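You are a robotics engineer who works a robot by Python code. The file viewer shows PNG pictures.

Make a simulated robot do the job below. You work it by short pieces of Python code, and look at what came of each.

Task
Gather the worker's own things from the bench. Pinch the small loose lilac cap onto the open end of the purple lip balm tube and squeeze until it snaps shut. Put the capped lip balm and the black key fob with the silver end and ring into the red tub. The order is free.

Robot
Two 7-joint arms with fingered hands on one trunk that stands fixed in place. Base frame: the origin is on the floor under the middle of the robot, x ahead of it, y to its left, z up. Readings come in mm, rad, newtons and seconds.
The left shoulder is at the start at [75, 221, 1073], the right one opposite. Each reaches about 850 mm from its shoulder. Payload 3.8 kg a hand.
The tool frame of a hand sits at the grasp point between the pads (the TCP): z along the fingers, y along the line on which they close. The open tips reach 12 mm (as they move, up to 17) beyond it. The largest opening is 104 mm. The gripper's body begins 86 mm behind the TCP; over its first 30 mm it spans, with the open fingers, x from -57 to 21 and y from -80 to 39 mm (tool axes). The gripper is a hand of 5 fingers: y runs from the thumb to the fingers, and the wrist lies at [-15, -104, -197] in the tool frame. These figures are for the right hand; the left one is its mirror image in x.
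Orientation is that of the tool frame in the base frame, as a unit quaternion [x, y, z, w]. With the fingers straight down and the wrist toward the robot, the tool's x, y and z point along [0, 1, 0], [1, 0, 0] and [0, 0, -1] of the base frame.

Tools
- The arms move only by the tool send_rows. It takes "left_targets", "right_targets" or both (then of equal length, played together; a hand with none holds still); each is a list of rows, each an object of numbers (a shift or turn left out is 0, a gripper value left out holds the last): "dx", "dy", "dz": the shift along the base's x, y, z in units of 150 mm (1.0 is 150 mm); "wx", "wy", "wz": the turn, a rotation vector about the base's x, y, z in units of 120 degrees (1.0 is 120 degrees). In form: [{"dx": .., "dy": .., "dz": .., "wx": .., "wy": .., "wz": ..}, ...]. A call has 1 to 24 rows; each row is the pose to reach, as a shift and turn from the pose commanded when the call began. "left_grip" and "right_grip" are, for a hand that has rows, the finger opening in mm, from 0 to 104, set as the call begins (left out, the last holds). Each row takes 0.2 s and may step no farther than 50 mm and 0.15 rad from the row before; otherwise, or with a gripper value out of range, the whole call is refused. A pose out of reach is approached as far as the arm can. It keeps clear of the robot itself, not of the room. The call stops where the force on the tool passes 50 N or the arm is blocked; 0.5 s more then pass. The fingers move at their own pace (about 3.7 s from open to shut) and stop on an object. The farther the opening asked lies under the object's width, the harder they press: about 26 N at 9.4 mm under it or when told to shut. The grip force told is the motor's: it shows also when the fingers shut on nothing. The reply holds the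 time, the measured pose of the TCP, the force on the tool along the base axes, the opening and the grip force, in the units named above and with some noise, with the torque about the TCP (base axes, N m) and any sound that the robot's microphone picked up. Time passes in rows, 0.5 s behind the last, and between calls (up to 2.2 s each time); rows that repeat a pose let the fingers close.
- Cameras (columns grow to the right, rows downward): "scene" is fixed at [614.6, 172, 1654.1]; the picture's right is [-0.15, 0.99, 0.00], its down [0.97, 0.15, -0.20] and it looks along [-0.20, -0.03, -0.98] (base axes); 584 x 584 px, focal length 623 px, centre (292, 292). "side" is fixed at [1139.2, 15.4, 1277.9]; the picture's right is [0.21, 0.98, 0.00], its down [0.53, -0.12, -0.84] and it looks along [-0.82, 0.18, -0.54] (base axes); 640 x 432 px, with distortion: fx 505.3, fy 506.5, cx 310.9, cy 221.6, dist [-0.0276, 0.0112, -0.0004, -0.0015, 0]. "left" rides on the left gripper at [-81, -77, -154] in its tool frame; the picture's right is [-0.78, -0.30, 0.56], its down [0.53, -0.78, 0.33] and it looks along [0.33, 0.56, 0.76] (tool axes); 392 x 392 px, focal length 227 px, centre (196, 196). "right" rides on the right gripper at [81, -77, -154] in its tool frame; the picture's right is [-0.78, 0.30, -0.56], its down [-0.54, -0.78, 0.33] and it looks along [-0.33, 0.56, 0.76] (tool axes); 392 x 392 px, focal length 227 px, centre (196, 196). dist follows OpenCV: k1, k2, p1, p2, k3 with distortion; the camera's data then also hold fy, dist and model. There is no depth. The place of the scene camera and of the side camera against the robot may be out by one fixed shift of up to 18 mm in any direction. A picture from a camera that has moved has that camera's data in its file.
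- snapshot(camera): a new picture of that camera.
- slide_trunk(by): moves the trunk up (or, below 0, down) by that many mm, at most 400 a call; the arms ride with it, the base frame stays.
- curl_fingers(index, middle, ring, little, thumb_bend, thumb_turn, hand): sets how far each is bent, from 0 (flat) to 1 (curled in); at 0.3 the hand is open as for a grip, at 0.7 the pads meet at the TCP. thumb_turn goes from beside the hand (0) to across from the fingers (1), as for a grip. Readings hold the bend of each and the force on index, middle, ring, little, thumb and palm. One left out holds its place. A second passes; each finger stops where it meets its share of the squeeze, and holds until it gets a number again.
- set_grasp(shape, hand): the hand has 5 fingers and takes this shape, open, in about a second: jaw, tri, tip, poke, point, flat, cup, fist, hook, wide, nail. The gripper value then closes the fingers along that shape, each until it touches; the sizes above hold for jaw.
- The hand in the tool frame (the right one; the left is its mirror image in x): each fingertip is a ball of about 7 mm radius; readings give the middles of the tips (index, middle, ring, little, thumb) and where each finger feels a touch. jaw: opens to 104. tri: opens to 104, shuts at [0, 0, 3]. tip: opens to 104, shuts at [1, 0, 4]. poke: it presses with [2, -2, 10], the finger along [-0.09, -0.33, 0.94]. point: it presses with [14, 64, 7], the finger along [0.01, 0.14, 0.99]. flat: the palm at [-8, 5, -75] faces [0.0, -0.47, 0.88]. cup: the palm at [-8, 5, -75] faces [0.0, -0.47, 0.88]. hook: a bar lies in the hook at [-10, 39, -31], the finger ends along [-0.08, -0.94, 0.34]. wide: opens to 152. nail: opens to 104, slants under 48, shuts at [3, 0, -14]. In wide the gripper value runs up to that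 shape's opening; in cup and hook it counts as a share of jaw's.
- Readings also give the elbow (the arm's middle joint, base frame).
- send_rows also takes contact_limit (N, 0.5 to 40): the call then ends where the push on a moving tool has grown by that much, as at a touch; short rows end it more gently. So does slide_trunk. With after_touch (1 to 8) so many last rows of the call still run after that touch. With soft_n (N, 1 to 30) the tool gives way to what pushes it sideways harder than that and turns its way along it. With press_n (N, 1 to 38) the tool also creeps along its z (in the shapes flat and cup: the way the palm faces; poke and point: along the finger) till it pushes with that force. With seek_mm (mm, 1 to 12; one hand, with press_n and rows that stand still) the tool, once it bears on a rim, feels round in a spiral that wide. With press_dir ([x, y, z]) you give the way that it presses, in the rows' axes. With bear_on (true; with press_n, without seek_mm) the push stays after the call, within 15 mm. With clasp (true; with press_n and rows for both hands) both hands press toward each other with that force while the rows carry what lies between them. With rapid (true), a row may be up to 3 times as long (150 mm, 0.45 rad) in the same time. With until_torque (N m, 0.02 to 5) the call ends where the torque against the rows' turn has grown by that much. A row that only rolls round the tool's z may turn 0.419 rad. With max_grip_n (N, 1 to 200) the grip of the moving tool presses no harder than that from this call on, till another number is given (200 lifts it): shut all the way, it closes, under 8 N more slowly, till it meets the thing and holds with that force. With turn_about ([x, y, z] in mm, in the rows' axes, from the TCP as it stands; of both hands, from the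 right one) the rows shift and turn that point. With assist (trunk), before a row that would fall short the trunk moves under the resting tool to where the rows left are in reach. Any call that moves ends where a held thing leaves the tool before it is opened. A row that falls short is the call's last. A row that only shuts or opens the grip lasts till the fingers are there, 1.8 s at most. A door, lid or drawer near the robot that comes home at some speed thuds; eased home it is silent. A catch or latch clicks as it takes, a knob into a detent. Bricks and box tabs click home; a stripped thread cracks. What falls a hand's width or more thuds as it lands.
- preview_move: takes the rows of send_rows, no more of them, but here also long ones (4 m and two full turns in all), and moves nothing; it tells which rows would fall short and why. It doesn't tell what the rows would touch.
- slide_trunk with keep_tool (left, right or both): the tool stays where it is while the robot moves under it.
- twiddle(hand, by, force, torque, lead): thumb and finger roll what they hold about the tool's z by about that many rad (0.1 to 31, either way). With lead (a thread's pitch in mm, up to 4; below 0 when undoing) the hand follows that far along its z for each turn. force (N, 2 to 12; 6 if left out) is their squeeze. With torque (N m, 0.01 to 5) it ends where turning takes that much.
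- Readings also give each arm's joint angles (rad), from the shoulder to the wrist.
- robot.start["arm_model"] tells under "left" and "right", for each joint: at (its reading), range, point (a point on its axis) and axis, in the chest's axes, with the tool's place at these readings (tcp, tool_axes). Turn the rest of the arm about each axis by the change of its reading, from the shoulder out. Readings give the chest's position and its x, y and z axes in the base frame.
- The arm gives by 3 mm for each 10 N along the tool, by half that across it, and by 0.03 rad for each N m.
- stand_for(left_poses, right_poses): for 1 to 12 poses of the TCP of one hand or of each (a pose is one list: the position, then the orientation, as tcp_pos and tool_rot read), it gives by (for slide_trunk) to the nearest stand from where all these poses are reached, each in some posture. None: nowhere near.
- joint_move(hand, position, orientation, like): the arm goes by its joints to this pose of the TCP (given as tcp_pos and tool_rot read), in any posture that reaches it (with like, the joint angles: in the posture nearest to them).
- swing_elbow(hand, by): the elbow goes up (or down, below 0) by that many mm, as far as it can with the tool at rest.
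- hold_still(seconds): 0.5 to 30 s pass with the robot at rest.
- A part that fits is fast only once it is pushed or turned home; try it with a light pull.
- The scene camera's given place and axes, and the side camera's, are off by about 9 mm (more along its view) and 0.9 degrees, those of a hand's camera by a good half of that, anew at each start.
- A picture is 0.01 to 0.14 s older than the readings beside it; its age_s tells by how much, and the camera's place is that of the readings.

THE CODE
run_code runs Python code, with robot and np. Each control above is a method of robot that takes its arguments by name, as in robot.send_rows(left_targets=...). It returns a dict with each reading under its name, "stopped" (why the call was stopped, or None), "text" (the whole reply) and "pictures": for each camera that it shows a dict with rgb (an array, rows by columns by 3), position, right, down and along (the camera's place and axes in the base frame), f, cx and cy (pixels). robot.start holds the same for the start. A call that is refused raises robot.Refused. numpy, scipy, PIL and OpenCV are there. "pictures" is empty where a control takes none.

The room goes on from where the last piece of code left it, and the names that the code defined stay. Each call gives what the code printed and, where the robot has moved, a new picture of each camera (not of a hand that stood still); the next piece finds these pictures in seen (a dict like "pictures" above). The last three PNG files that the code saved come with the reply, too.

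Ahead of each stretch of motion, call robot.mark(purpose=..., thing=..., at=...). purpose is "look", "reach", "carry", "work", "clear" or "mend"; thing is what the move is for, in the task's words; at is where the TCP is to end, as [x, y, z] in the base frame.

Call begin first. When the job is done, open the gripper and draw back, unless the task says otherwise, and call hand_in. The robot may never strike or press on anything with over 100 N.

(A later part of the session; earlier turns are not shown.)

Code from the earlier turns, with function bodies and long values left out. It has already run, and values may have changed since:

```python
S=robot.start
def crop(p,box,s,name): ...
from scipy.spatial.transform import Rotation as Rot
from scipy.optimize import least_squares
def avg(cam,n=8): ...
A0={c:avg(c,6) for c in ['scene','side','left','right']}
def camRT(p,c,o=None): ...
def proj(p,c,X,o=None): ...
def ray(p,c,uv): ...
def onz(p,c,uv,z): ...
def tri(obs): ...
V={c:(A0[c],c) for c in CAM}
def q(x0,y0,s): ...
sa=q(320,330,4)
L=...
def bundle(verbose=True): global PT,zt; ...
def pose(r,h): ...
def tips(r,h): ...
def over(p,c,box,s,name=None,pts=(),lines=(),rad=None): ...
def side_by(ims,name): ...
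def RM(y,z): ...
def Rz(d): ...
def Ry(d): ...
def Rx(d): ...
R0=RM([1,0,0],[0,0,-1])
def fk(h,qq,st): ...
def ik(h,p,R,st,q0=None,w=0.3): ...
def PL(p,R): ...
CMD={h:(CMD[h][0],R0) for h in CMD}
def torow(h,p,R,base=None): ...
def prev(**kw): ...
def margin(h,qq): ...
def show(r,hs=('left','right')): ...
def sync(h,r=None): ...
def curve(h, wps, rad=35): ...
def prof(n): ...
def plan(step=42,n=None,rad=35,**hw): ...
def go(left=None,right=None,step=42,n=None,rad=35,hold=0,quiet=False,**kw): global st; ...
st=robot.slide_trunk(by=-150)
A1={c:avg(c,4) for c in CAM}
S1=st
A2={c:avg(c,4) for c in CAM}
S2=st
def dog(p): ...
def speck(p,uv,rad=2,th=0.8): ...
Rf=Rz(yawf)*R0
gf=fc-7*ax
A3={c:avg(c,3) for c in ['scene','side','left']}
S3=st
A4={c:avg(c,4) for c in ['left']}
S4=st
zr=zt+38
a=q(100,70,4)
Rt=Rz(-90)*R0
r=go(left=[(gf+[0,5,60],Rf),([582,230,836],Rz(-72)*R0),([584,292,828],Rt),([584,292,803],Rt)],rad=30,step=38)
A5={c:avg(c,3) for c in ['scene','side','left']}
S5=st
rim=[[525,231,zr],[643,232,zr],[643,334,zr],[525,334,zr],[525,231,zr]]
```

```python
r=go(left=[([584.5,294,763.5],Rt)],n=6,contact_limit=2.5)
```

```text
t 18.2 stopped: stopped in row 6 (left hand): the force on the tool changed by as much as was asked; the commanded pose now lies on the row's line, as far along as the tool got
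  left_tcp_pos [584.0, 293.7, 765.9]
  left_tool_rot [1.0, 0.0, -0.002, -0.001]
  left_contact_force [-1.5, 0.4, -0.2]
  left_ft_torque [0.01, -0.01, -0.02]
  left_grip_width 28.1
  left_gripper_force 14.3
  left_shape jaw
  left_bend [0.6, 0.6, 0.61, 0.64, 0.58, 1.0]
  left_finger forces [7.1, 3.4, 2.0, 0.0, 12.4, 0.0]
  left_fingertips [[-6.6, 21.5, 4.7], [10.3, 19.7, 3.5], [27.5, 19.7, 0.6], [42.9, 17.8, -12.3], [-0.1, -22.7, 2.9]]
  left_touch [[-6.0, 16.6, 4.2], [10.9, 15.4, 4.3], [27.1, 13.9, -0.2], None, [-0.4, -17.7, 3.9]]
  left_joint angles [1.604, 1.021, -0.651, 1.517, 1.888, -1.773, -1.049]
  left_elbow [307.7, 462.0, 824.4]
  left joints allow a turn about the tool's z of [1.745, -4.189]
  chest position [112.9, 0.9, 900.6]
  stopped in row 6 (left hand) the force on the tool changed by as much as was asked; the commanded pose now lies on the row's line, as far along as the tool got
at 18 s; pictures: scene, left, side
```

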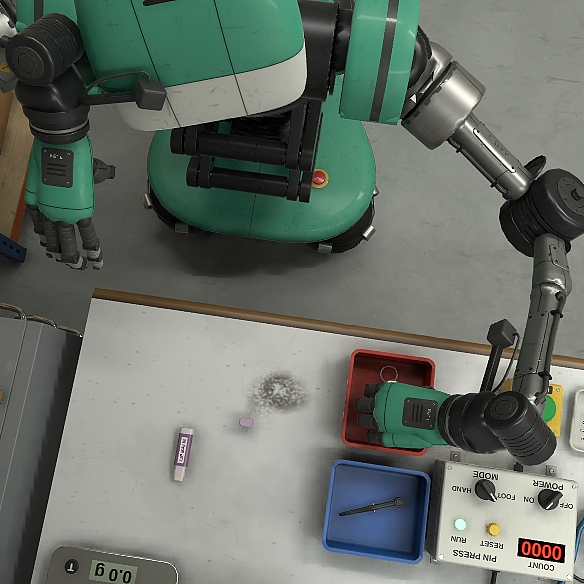

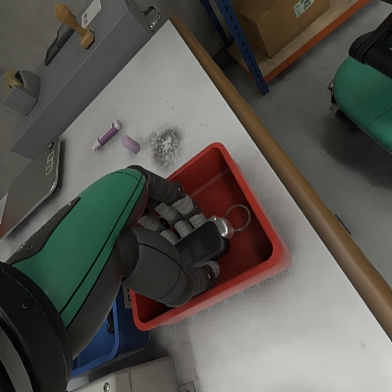

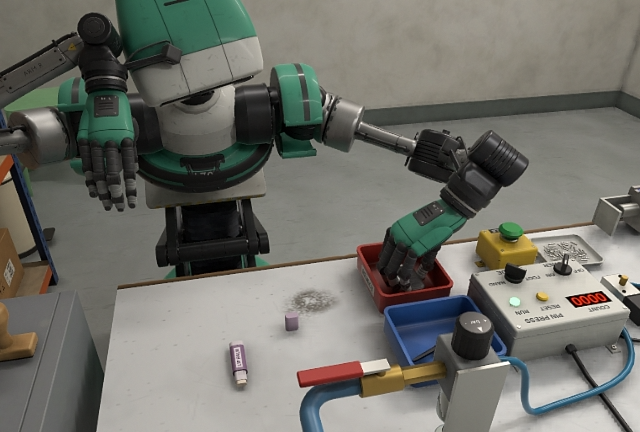

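```python
CMD['left']=(CMD['left'][0]+[0.4,0.3,0],Rt)
robot.mark(purpose='clear',thing='black key fob',at=[588,265,822])
r=go(left=[CMD['left']],n=1,left_grip=39,quiet=True); print(r['left_grip_width'],r['left_contact_force'],r['left_finger forces'],r['stopped'])
r=go(left=[([584,293,812],Rt),([588,265,824],Rz(-82)*R0)],step=25,rad=14,quiet=True); print(r['stopped'])
robot.mark(purpose='reach',thing='lilac cap',at=[639,99,770])
st=robot.set_grasp(shape='tri',hand='left'); show(st,('left',))
A6={c:avg(c,3) for c in ['scene','side','left']}; S6=st
side_by([over(A6['left'],'left',(110,140,330,392),3,lines=[rim]),over(A6['side'],'side',(320,170,480,330),5,lines=[rim],pts=tips(st,'left'),rad=7)],'a.png')
```

```text
left err [-0.9 -0.7 -0.1] [ 0.11  0.23 -0.  ]
39.7 [-0.2, -0.9, 1.2] [0.2, 0.5, 0.1, 0.1, 0.4, 0.0] None
left err [-1.1 -0.6  0. ] [ 0.31  0.48 -0.2 ]
None
t 22.0 stopped: None
  left_tcp_pos [587.2, 264.6, 823.9]
  left_tool_rot [0.998, 0.068, -0.004, -0.002]
  left_contact_force [1.0, -0.3, 0.2]
  left_ft_torque [0.03, -0.03, 0.0]
  left_grip_width 99.6
  left_gripper_force 0.0
  left_shape tri
  left_bend [0.31, 0.3, 0.92, 0.93, 0.32, 0.99]
  left_finger forces [0.0, 0.0, 0.1, 0.0, 0.0, 0.0]
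  left_fingertips [[-8.8, 56.3, 4.0], [8.9, 58.8, 4.3], [25.9, -8.0, -49.9], [37.1, -9.2, -56.9], [0.3, -58.2, 2.1]]
  left_joint angles [1.728, 0.956, -0.635, 1.543, 1.857, -1.787, -0.794]
  left_elbow [325.6, 450.6, 837.8]
  chest position [112.9, 0.8, 900.7]
at 22 s; pictures: scene, left, side, a.png
```

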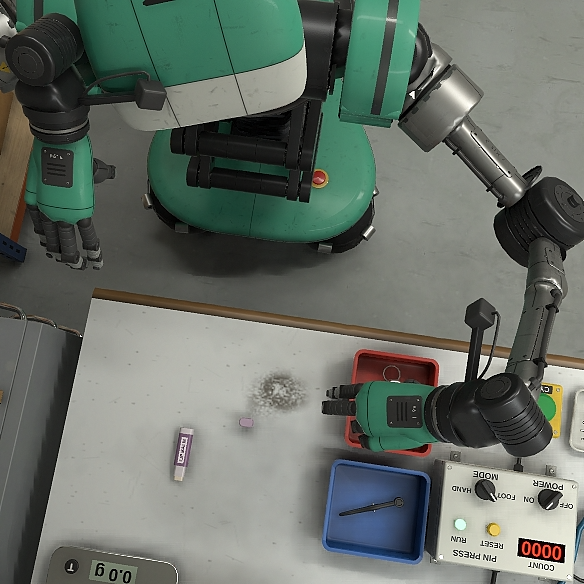

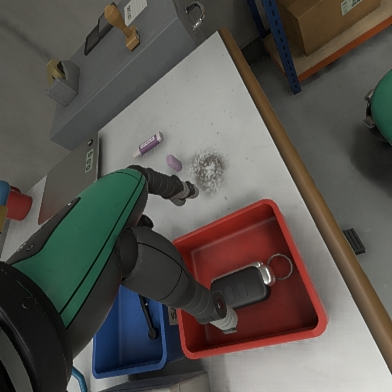

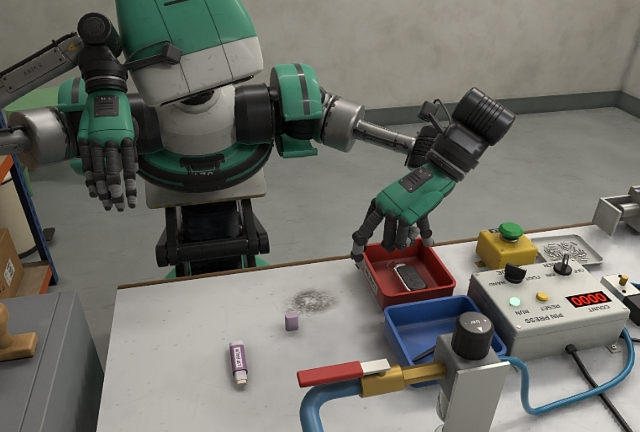

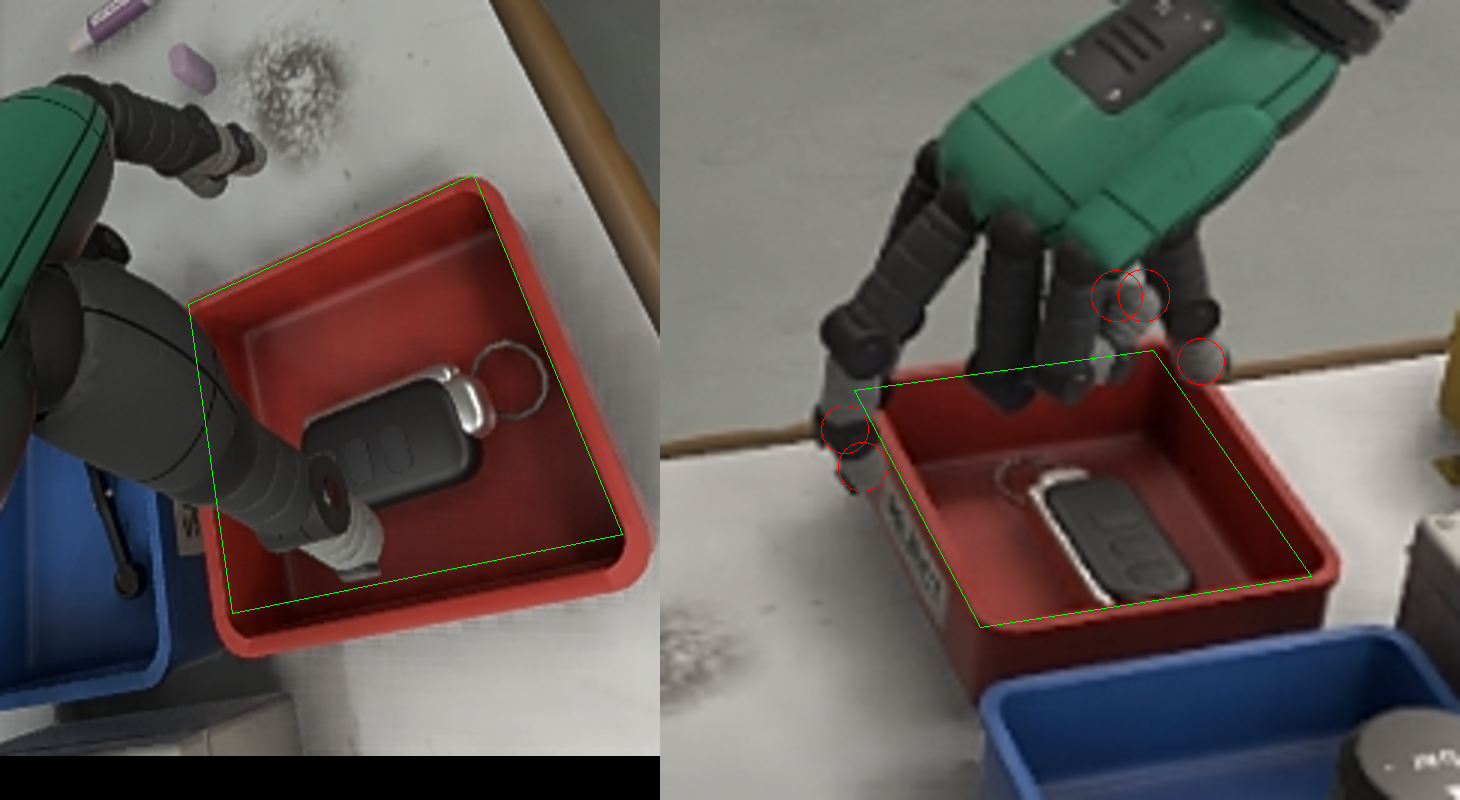

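```python
def addview(name,p,c):
    V[name]=(p,c); k=0
    for n in L:
        if n[0]=='T' and n!='Tcorner':
            R,t=camRT(p,c)
            if (PT[n]-t)@R[:,2]<50: continue
            s=speck(p,proj(p,c,PT[n])[0],2,1.2)
            if s: L[n][name]=s;k+=1; print(n,(proj(p,c,PT[n])[0]-s).round(1),end='; ')
    print(name,k)
addview('l3',A3['left'],'left');addview('l4',A4['left'],'left');addview('l5',A5['left'],'left');addview('l6',A6['left'],'left')
bundle(False)
def stad(w,t,n=9):
    r=t/2;c=(w-t)/2; a=np.linspace(-np.pi/2,np.pi/2,n)
    h=np.stack([c+r*np.cos(a),r*np.sin(a)],1); return np.concatenate([h,-h])
def prism(p,R,w,t,z0,z1):
    s=stad(w,t); return [p+R.apply(np.c_[s,np.full(len(s),z)]) for z in(z0,z1)]
def purp(p):
    f=p['rgb'].astype(float); return ((f[...,0]+f[...,2])/2-f[...,1])/(f.mean(2)+10)
from scipy.spatial import ConvexHull
def sdist(uv,G):
    eq=ConvexHull(uv).equations; return (G@eq[:,:2].T+eq[:,2]).max(1)
from scipy.special import erf
def fitcap(views,x0,free):
    dat=[]
    def geo(x): return np.concatenate(prism(np.array([x[0],x[1],zt]),Rz(x[2]+90),x[3],x[4],0,x[5]))
    for p,c in views:
        uv=proj(p,c,geo(x0)); lo=np.floor(uv.min(0)-4).astype(int); hi=np.ceil(uv.max(0)+4).astype(int)
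        gx,gy=np.meshgrid(np.arange(lo[0],hi[0]),np.arange(lo[1],hi[1])); G=np.c_[gx.ravel(),gy.ravel()]
        dat.append((p,c,G+.5,purp(p)[G[:,1],G[:,0]]))
    def f(y):
        x=y[:6]; r=[]
        for k,(p,c,G,I) in enumerate(dat):
            sh=y[6+3*k:8+3*k]; m=.5-.5*erf(sdist(proj(p,c,geo(x))+sh,G)/y[8+3*k])
            B=np.c_[m,np.ones_like(m)]; co=np.linalg.lstsq(B,I,rcond=None)[0]; r+=list((B@co-I)/co[0]/0.12)+list(sh/0.25)
        return np.array(r)
    s=least_squares(f,np.concatenate([x0,np.tile([0,0,1.],len(dat))])); print(s.x[:6],s.x[6:].reshape(-1,3).round(2).tolist(),np.sqrt(np.mean(s.fun**2))); return s.x[:6]
cv_=[V[k] for k in['scene','side','right','left','r1','l1','l5','l6']]
xc=fitcap(cv_,np.array([639,99,0,19,12,23.5]),None)
def loops(pr): return [np.r_[a,a[:1]] for a in pr]
def zoom(p,c,X,hw,s,**k):
    u=proj(p,c,X)[0].astype(int); return over(p,c,(u[0]-hw,u[1]-hw,u[0]+hw,u[1]+hw),s,**k)
pr=prism(np.array([xc[0],xc[1],zt]),Rz(xc[2]+90),xc[3],xc[4],0,xc[5])
side_by([zoom(p,c,[xc[0],xc[1],zt+12],16,10,lines=loops(pr)) for p,c in cv_[:4]],'a.png')
side_by([zoom(p,c,[xc[0],xc[1],zt+12],16,10,lines=loops(pr)) for p,c in cv_[4:]],'b.png')
side_by([zoom(*V[k],PT['label'],28,12) for k in['l3','l4']],'c.png')
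```

```text
T6 [0.6 0.1]; T7 [ 0.7 -0.1]; T8 [ 0.6 -0.4]; T10 [ 0.2 -0.7]; T11 [ 0.6 -0.3]; T20 [0.5 0. ]; T21 [ 1.  -0.5]; T22 [ 1.  -0.5]; T23 [0.2 0.1]; l3 9
T8 [0.4 1.1]; T10 [-0.3  0.2]; T11 [0.5 1.1]; T20 [0.3 2.3]; T21 [0.7 1.3]; T22 [0.6 1.2]; T23 [0.3 2. ]; l4 7
T2 [-1.2  0.5]; T3 [-1.2  0.3]; T6 [-0.9 -0.2]; T7 [-1.1 -0.2]; T8 [-1.  -0.3]; T9 [-1.2  0. ]; T11 [-1.2  0. ]; T20 [-1.1  0.2]; T21 [-1.2  0.6]; T22 [-1.2  0.8]; T23 [-1.   0.1]; l5 11
T2 [-0.2 -0.4]; T3 [-0.3 -0.4]; T6 [-0.4 -0.7]; T7 [-0.4 -0.7]; T8 [-0.3 -0.7]; T9 [-0.3 -0.7]; T11 [-0.4 -0.5]; T20 [-0.3 -0.6]; T21 [-0.1 -0.2]; T22 [-0.3 -0. ]; T23 [-0.2 -0.6]; l6 11
zt 749.4638320333653 0.5155438742928989 sd first pt [0.431 0.343 0.68 ]
{'scene': array([-10.627,   9.542,  23.266,  -0.004,  -0.003,   0.003]), 'side': array([ 1.496, 20.504, -3.609,  0.001,  0.003,  0.001]), 'left': array([ -2.356,  -6.19 , -10.165,   0.013,  -0.006,  -0.005]), 'right': array([-0.44 ,  4.023,  5.067,  0.005, -0.007, -0.002])}
[639.976  99.726  -1.645  18.39   11.574  22.455] [[-0.16, -0.15, 1.6], [0.16, -0.47, 1.63], [-0.14, -0.17, 1.62], [-0.18, -0.6, 1.6], [0.01, -0.54, 1.55], [-0.29, 0.12, 1.58], [0.34, -0.55, 2.62], [-0.24, 0.08, 1.49]] 0.5138734765668371
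at 22 s; pictures: a.png, b.png, c.png
```

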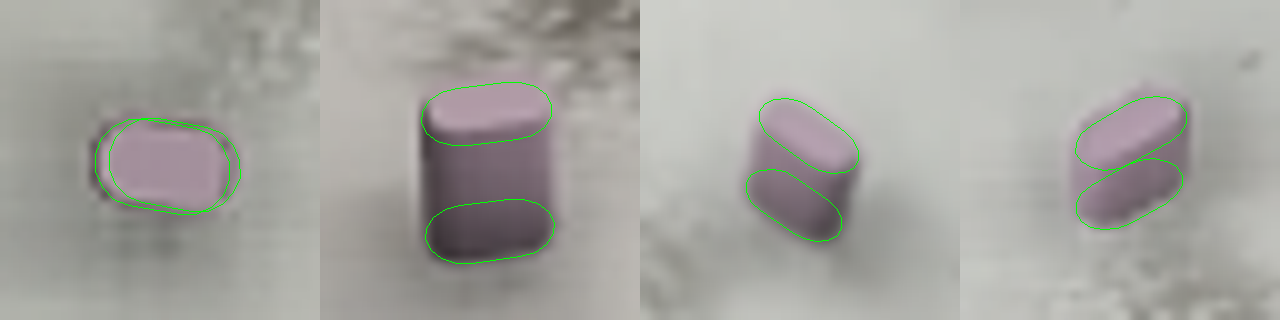

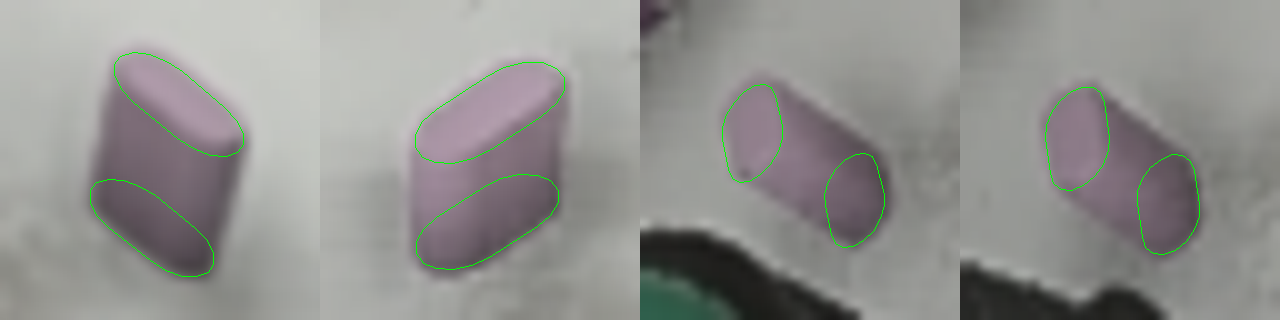

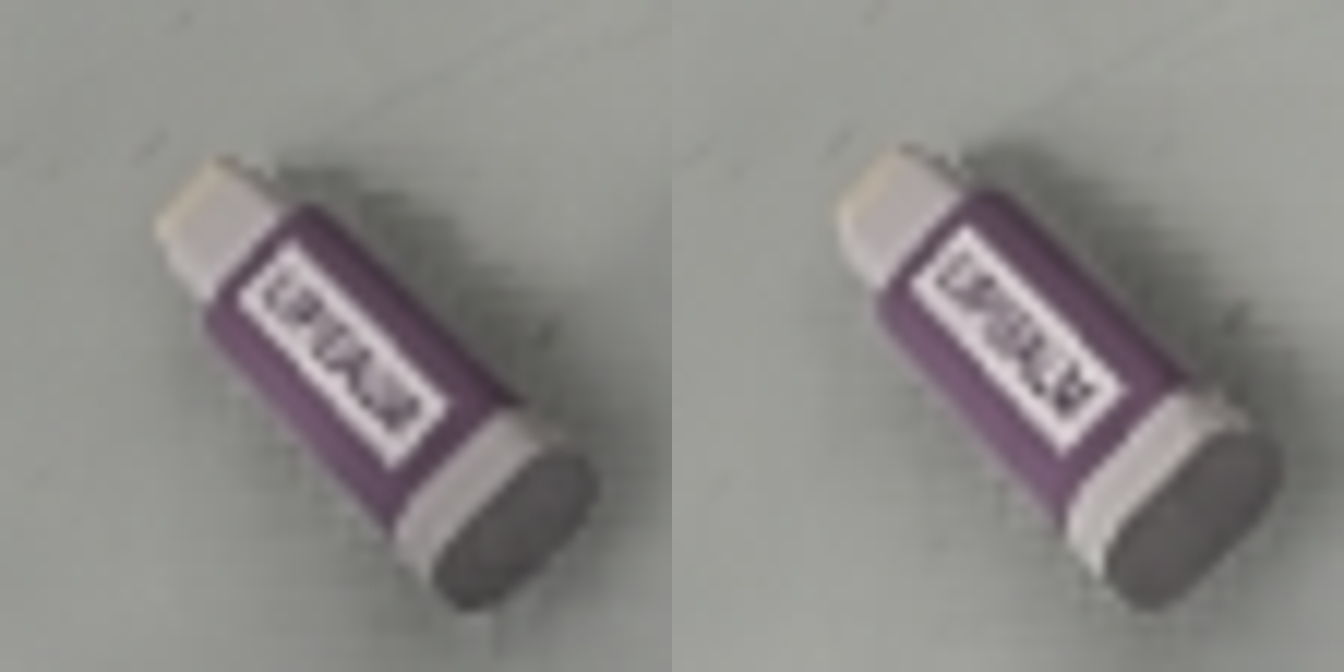

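```python
gc=np.array([639.8,99.7,768.0]); Rc=R0
robot.mark(purpose='reach',thing='lilac cap',at=gc.tolist())
r=go(left=[([634,125,822],Rz(-8)*R0),(gc+[0.7,0.6,40],Rc),(gc+[0.7,0.6,22],Rc)],left_grip=26,rad=30,step=38)
A7={c:avg(c,3) for c in ['scene','side','left']}; S7=st
side_by([zoom(A7[c],c,gc,40,8,lines=loops(pr),pts=tips(st,'left')[[0,1,4]],rad=6) for c in['left','side']],'a.png')
```

```text
left err [-0.1  0.3  3. ] [ 0.16  0.32 -0.32]
t 26.1 stopped: None
  left_tcp_pos [640.4, 100.6, 793.0]
  left_tool_rot [0.709, 0.705, -0.001, -0.003]
  left_contact_force [0.0, 0.1, 0.5]
  left_ft_torque [0.0, -0.03, 0.02]
  left_grip_width 26.0
  left_gripper_force 0.0
  left_shape tri
  left_bend [0.6, 0.6, 0.95, 0.96, 0.6, 1.0]
  left_finger forces [0.1, 0.0, 0.0, 0.0, 0.0, 0.0]
  left_fingertips [[-8.2, 20.4, 3.6], [9.3, 19.6, 3.8], [25.0, -6.7, -56.2], [36.7, -8.5, -61.1], [-0.1, -21.0, 3.6]]
  left_joint angles [1.883, 0.644, -1.016, 1.873, 0.942, -1.716, 0.988]
  left_elbow [393.6, 377.3, 842.7]
  left joints allow a turn about the tool's z of [2.443, -2.269]
  chest position [113.0, 0.8, 900.5]
at 26 s; pictures: scene, left, side, a.png
```

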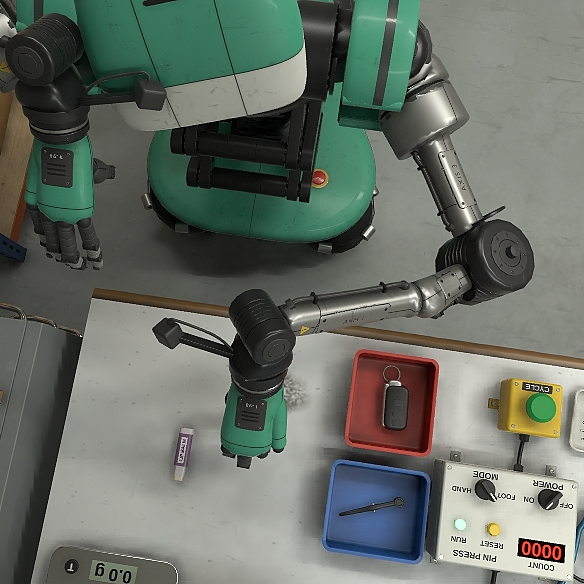

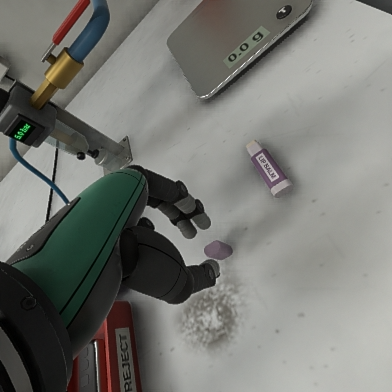

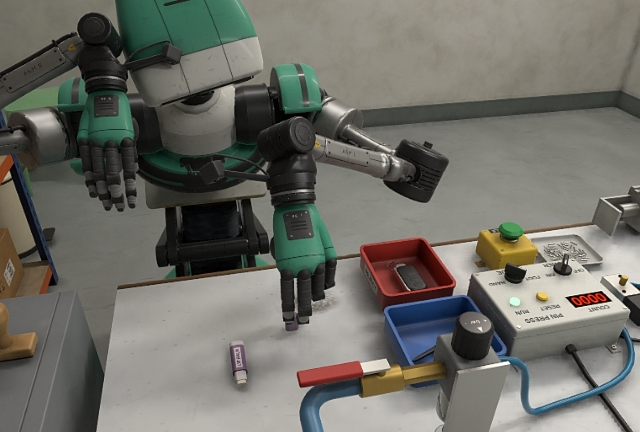

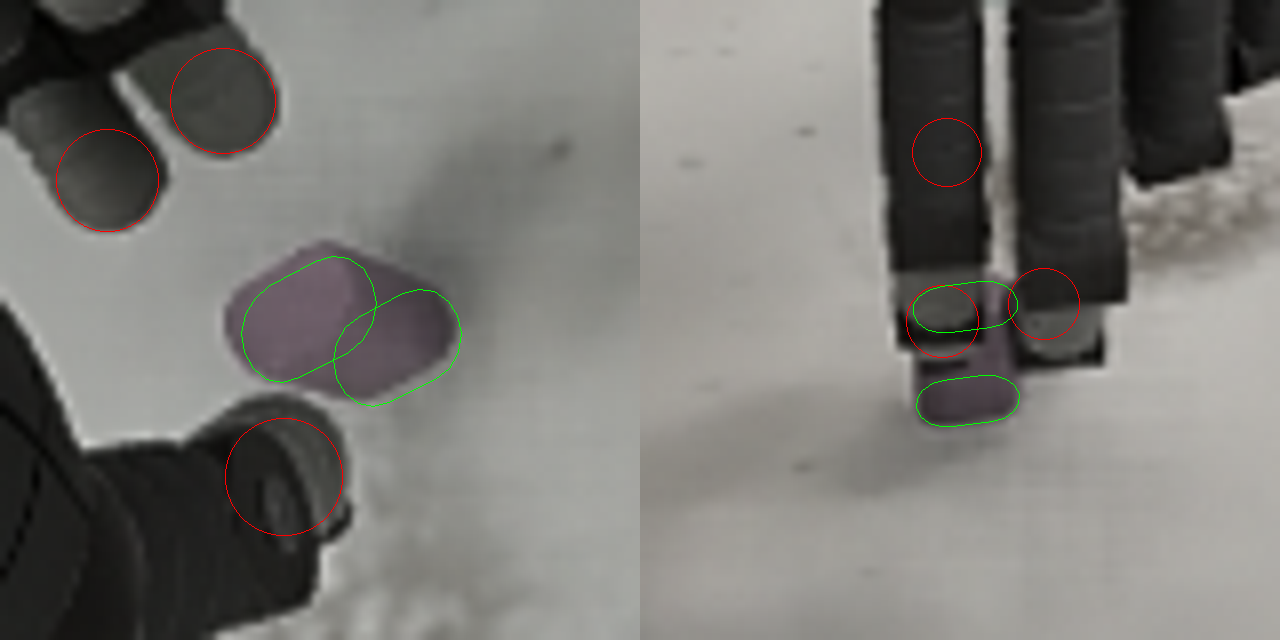

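```python
addview('l7',A7['left'],'left')
def localfix(name):
    p,c=V[name]; ob=[(PT[n],L[n][name]) for n in L if name in L[n]]
    def mk(x):
        p2=dict(p); Rr=Rot.from_rotvec(x[3:]); p2['position']=p['position']+x[:3]
        for k in('right','down','along'): p2[k]=Rr.apply(p[k])
        return p2
    f=lambda x:np.concatenate([((proj(mk(x),c,np.array([o[0] for o in ob]))-[o[1] for o in ob])/0.25).ravel(),x[:3]/1.5,x[3:]/0.003])
    s=least_squares(f,np.zeros(6),loss='soft_l1',x_scale=[1,1,1,.003,.003,.003]); print(name,s.x[:3],np.degrees(s.x[3:]),np.sqrt(np.mean(s.fun[:-6]**2))*.25); return mk(s.x)
FX={k:localfix(k) for k in['l2','l3','l4','l5','l6','l7']}
pr=prism(np.array([640.0,99.6,zt]),Rz(90),19.2,12,0,23.5)
TL=dict(b=8.0,s=50.7,n=64.2,t=69.6)
def tubemodel(p,R):
    # frame: z along the axis from the base end, x the wide way
    return prism(p,R,19.0,12,0,TL['b'])+prism(p,R,19.0,12,TL['s'],TL['s'])[:1]+prism(p,R,14.5,7.5,TL['s'],TL['n'])+prism(p,R,12.5,5.5,TL['t'],TL['t'])[:1]
Rtube=RM([0,0,1],[1,0.01,0]); ptube=np.array([659.3,19.0,zt+6])
side_by([zoom(FX['l7'],'left',[640,99.6,760],20,16,lines=loops(pr)),zoom(FX['l7'],'left',[640,99.6,760],20,16)],'a.png')
side_by([zoom(FX['l7'],'left',PT['label'],34,10,lines=loops(tubemodel(ptube,Rtube))),zoom(FX['l7'],'left',PT['label'],34,10)],'b.png')
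side_by([zoom(*V[k],PT['label']+[5,0,-5],32,10,lines=loops(tubemodel(ptube,Rtube))) for k in['scene','side']],'c.png')
```

```text
T10 [1.2 1. ]; T11 [2.1 1.6]; l7 2
l2 [ 0.162 -0.06  -0.149] [ 0.057  0.037 -0.104] 0.1472862943425288
l3 [ 0.21  -0.39  -0.543] [ 0.001 -0.099 -0.054] 0.1085527929157954
l4 [-0.604  0.574 -0.48 ] [ 0.031 -0.087 -0.045] 0.09936131499202176
l5 [0.9   0.658 0.111] [-0.054 -0.108 -0.062] 0.08790089914884129
l6 [-0.311  0.437  0.406] [-0.023  0.002 -0.051] 0.06670221284301493
l7 [-1.727 -0.533 -0.463] [-0.023  0.069  0.003] 0.01743415529792793
at 26 s; pictures: a.png, b.png, c.png
```

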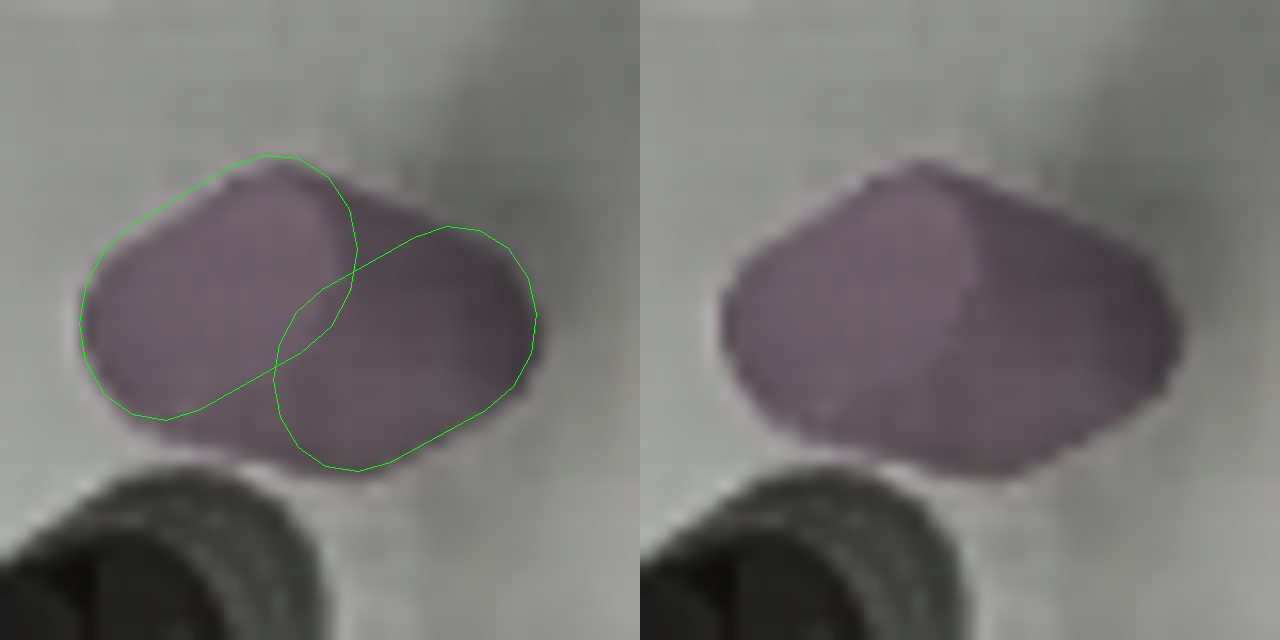

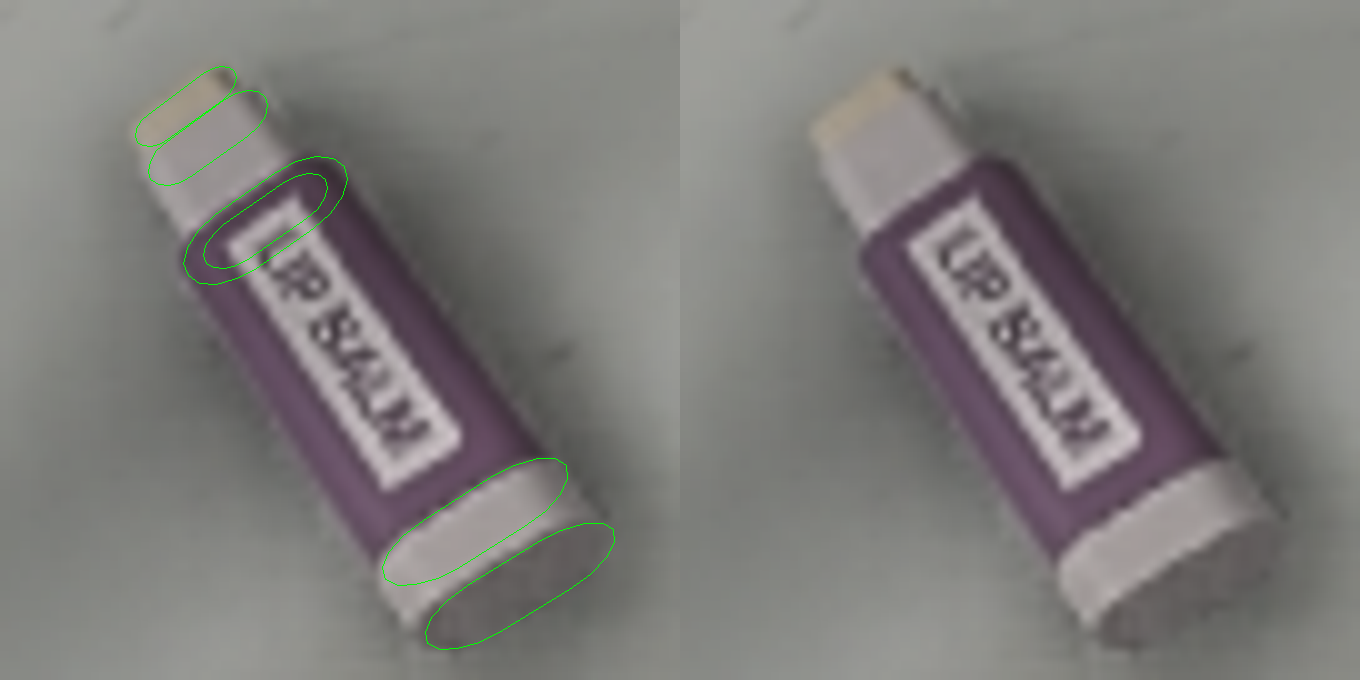

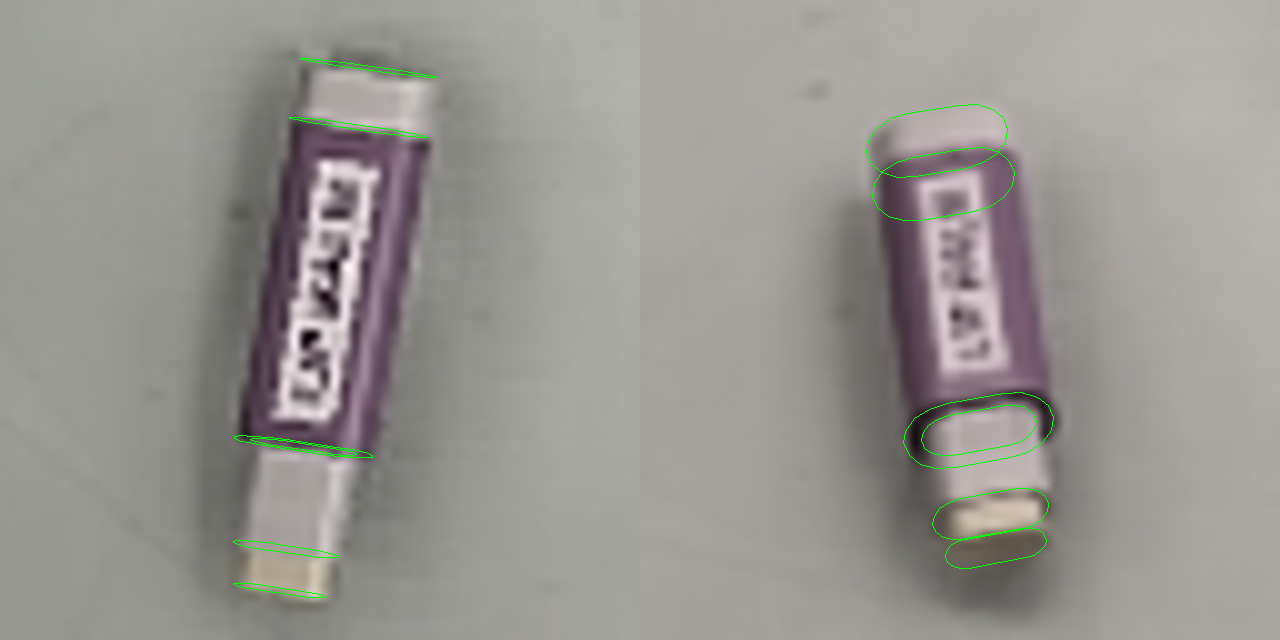

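```python
r=go(left=[(gc+[1.0,0.2,0.3],Rc)],n=4,contact_limit=3)
A8={c:avg(c,3) for c in ['side','left']}; S8=st
side_by([zoom(A8[c],c,gc,40,8,lines=loops(pr),pts=tips(st,'left')[[0,1,4]],rad=6) for c in['left','side']],'a.png')
```

```text
left err [-1.1  1.5  1.1] [ 0.16  0.32 -0.32]
t 27.6 stopped: None
  left_tcp_pos [639.7, 101.4, 769.4]
  left_tool_rot [0.709, 0.705, -0.001, -0.003]
  left_contact_force [0.2, 1.0, -0.6]
  left_ft_torque [0.02, 0.01, -0.05]
  left_grip_width 26.0
  left_gripper_force 0.1
  left_shape tri
  left_bend [0.6, 0.6, 0.95, 0.96, 0.6, 1.0]
  left_finger forces [0.0, 0.1, 0.1, 0.1, 0.0, 0.0]
  left_fingertips [[-8.2, 20.4, 3.6], [9.3, 19.6, 3.8], [25.0, -6.7, -56.2], [36.7, -8.5, -61.1], [-0.1, -21.0, 3.6]]
  left_joint angles [1.836, 0.663, -1.031, 1.897, 0.911, -1.681, 1.0]
  left_elbow [388.1, 382.5, 836.3]
  left joints allow a turn about the tool's z of [2.618, -2.269]
  chest position [113.0, 0.8, 900.5]
at 28 s; pictures: scene, left, side, a.png
```

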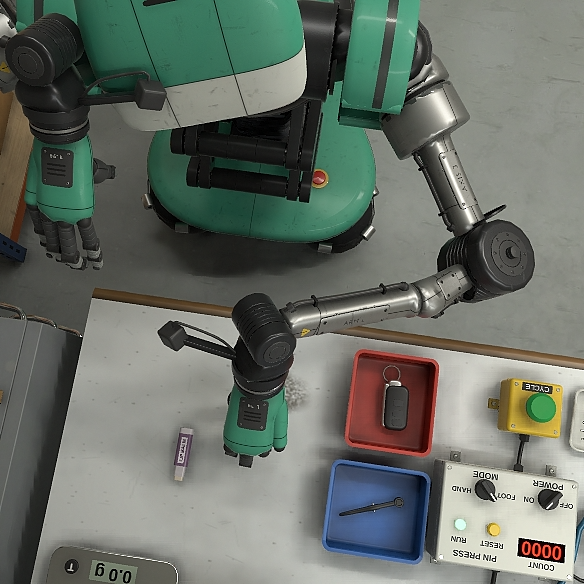

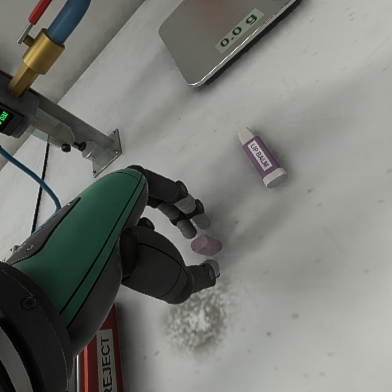

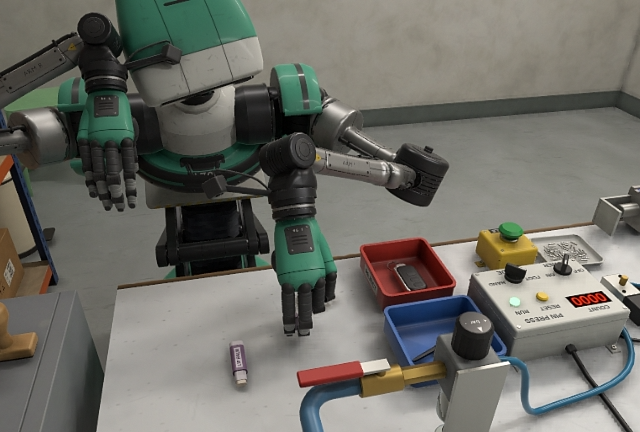

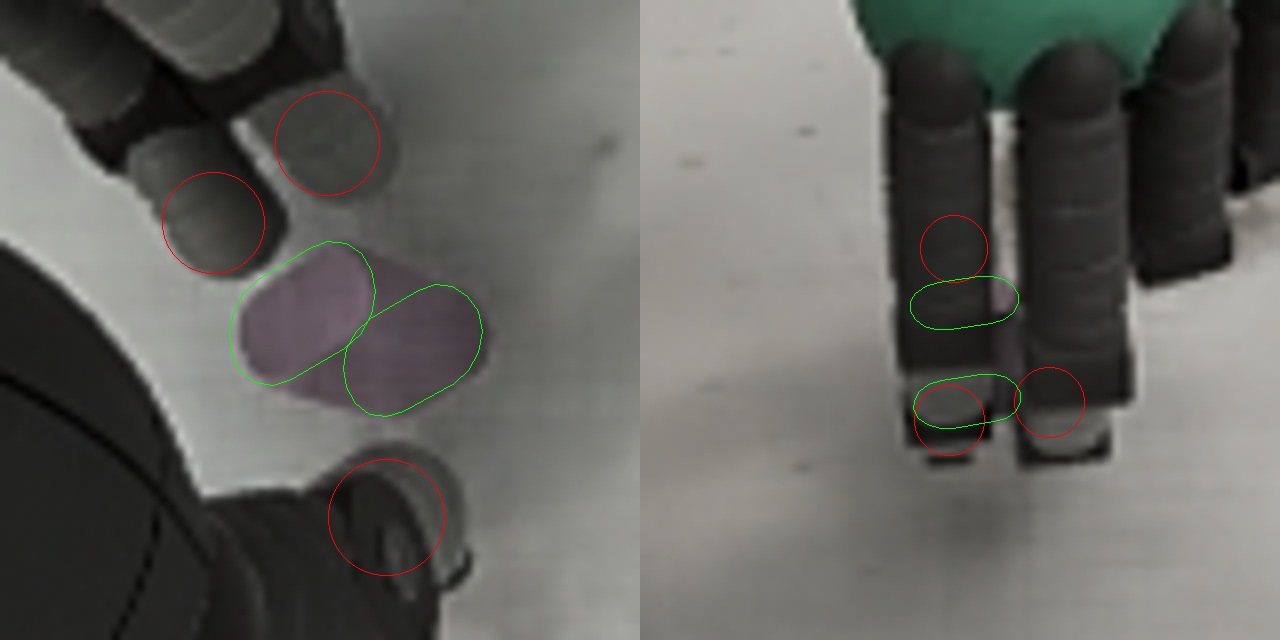

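```python
def rel(p,s,h):
    P_,R=pose(s,h); Rc_=Rot.from_matrix(np.array([p['right'],p['down'],p['along']]).T)
    return R.inv().apply(p['position']-P_),R.inv()*Rc_
rl=[rel(A['left'],s,'left') for A,s in[(A0,S),(A1,S1),(A2,S2),(A3,S3),(A4,S4),(A5,S5),(A6,S6),(A7,S7),(A8,S8)]]
for a_,b_ in rl: print(a_,np.degrees((b_*rl[0][1].inv()).as_rotvec()))
print([robot.snapshot(camera='left')['pictures']['left']['position'] for i in range(3)], seen['left']['position'],st['pictures'].keys())
CT={'left':(np.mean([a_ for a_,b_ in rl],0),Rot.concatenate([b_ for a_,b_ in rl]).mean())}
rr=[rel(A['right'],s,'right') for A,s in[(A0,S),(A1,S1),(A2,S2)]]
for a_,b_ in rr: print(a_)
CT['right']=(CT['left'][0]*[-1,1,1],Rot.concatenate([b_ for a_,b_ in rr]).mean())
print(CT['left'][0])
def attach(p,h,P_=np.zeros(3),R=Rot.identity()):
    p=dict(p); p['position']=P_+R.apply(CT[h][0]); M=(R*CT[h][1]).as_matrix(); p['right'],p['down'],p['along']=M.T; return p
ims=[]
for A,s in[(A7,S7),(A8,S8)]:
    pt=attach(A['left'],'left'); ims.append(zoom(pt,'left',[0,0,5],40,8,pts=np.array(s['left_fingertips'])[[0,1,4]],rad=6.3))
side_by(ims,'a.png')
pc=attach(A8['left'],'left',*CMD['left']); V['l8']=(pc,'left'); addview('l8',pc,'left'); FX['l8']=localfix('l8')
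side_by([zoom(p,'left',gc,30,10,lines=loops(pr)) for p in[pc,FX['l8']]],'b.png'); print(CMD['left'][0])
```

```text
[ -80.   -76.5 -154.4] [0. 0. 0.]
[ -79.838  -76.66  -154.466] [ 0.112  0.099 -0.039]
[ -80.854  -78.137 -153.964] [-0.286  0.01  -0.221]
[ -80.873  -79.479 -154.974] [-0.09   0.037 -0.021]
[ -80.3    -77.454 -154.08 ] [-0.065  0.008  0.027]
[ -82.722  -76.411 -155.218] [ 0.097  0.013 -0.019]
[ -80.612  -76.779 -154.837] [-0.064  0.141 -0.13 ]
[ -79.593  -76.224 -154.395] [-0.042 -0.055 -0.191]
[ -80.902  -77.715 -154.09 ] [-0.082 -0.131 -0.237]
[array([562.4,  20.5, 923.7]), array([562.4,  20.5, 923.7]), array([562.4,  20.5, 923.7])] [562.4  20.5 923.7] dict_keys([])
[  81.   -77.2 -153.2]
[  81.484  -76.293 -154.716]
[  80.484  -76.861 -153.084]
[ -80.633  -77.262 -154.492]
T10 [-0.5  1.6]; l8 1
l8 [-0.637  1.204 -0.514] [0.035 0.047 0.048] 0.026460242462142874
[640.8  99.9 768.3]
at 28 s; pictures: a.png, b.png
```

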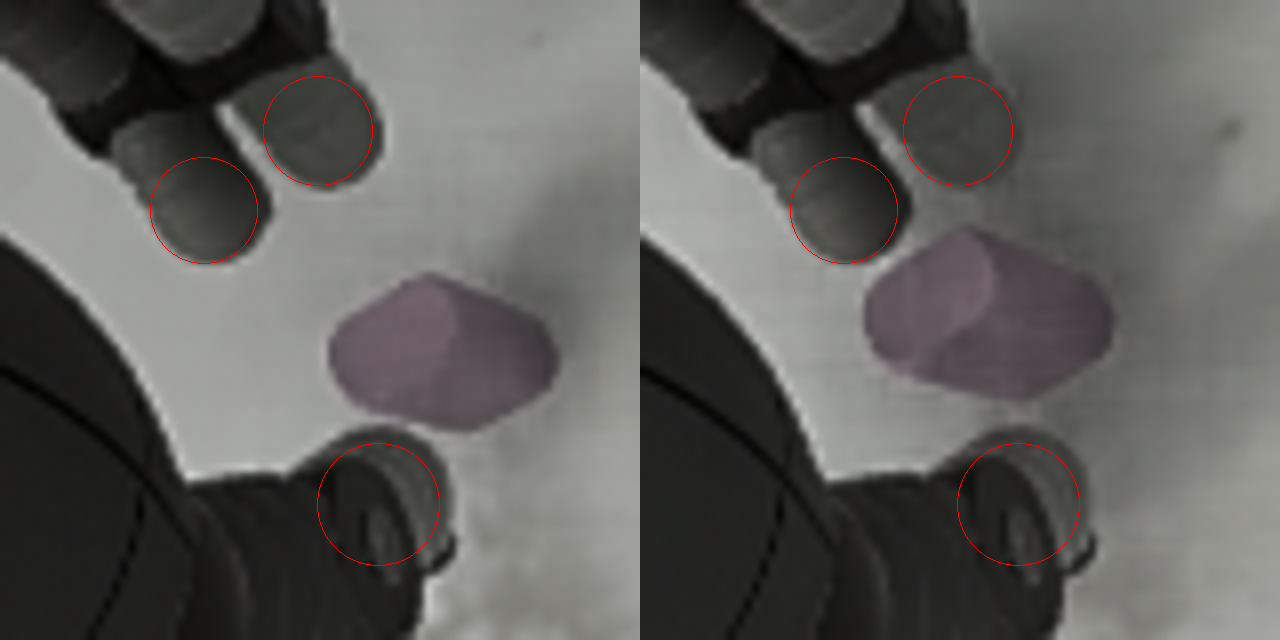

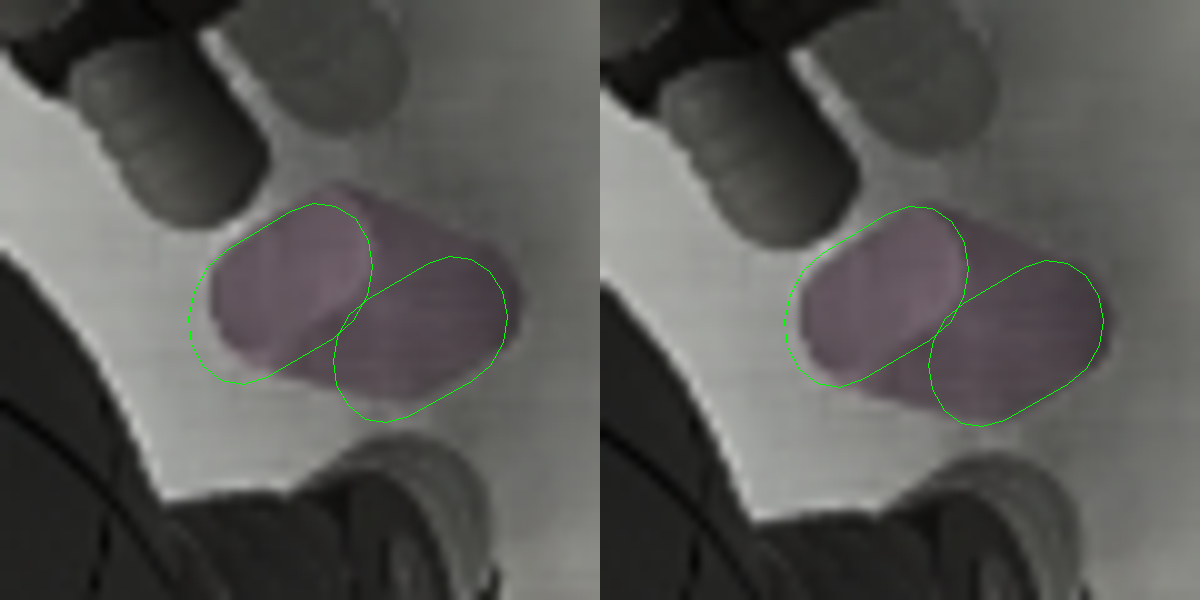

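```python
r=go(left=[(CMD['left'][0]+[0.0,-1.9,0],Rc)],n=1,hold=5,left_grip=0,max_grip_n=7)
A9={c:avg(c,3) for c in ['side','left']}; S9=st
zoom(attach(A9['left'],'left'),'left',[0,0,5],36,12,name='a.png',pts=np.array(st['left_fingertips'])[[0,1,4]],rad=6.3)
```

```text
left err [-1.5  1.4  0.2] [ 0.16  0.32 -0.32]
t 29.2 stopped: None
  left_tcp_pos [639.3, 99.4, 768.5]
  left_tool_rot [0.709, 0.705, -0.001, -0.003]
  left_contact_force [1.0, 0.2, 1.1]
  left_mean force [0.0, -0.31, 0.12]
  left_ft_torque [0.02, -0.01, 0.02]
  left_grip_width 7.3
  left_gripper_force 4.8
  left_shape tri
  left_bend [0.67, 0.68, 0.98, 0.99, 0.66, 1.0]
  left_finger forces [2.6, 2.5, 0.1, 0.1, 4.7, 0.0]
  left_fingertips [[-7.9, 10.2, 4.0], [8.0, 9.8, 4.3], [24.9, -7.8, -59.7], [36.5, -7.9, -66.1], [-1.1, -11.4, 3.6]]
  left_touch [[-4.3, 5.5, 3.7], [7.3, 5.1, 3.3], None, None, [0.0, -6.2, 3.1]]
  left_joint angles [1.838, 0.656, -1.033, 1.892, 0.909, -1.682, 1.002]
  left_elbow [393.0, 379.0, 834.4]
  left joints allow a turn about the tool's z of [2.618, -2.269]
  chest position [113.0, 0.8, 900.5]
at 29 s; pictures: scene, left, side, a.png
```

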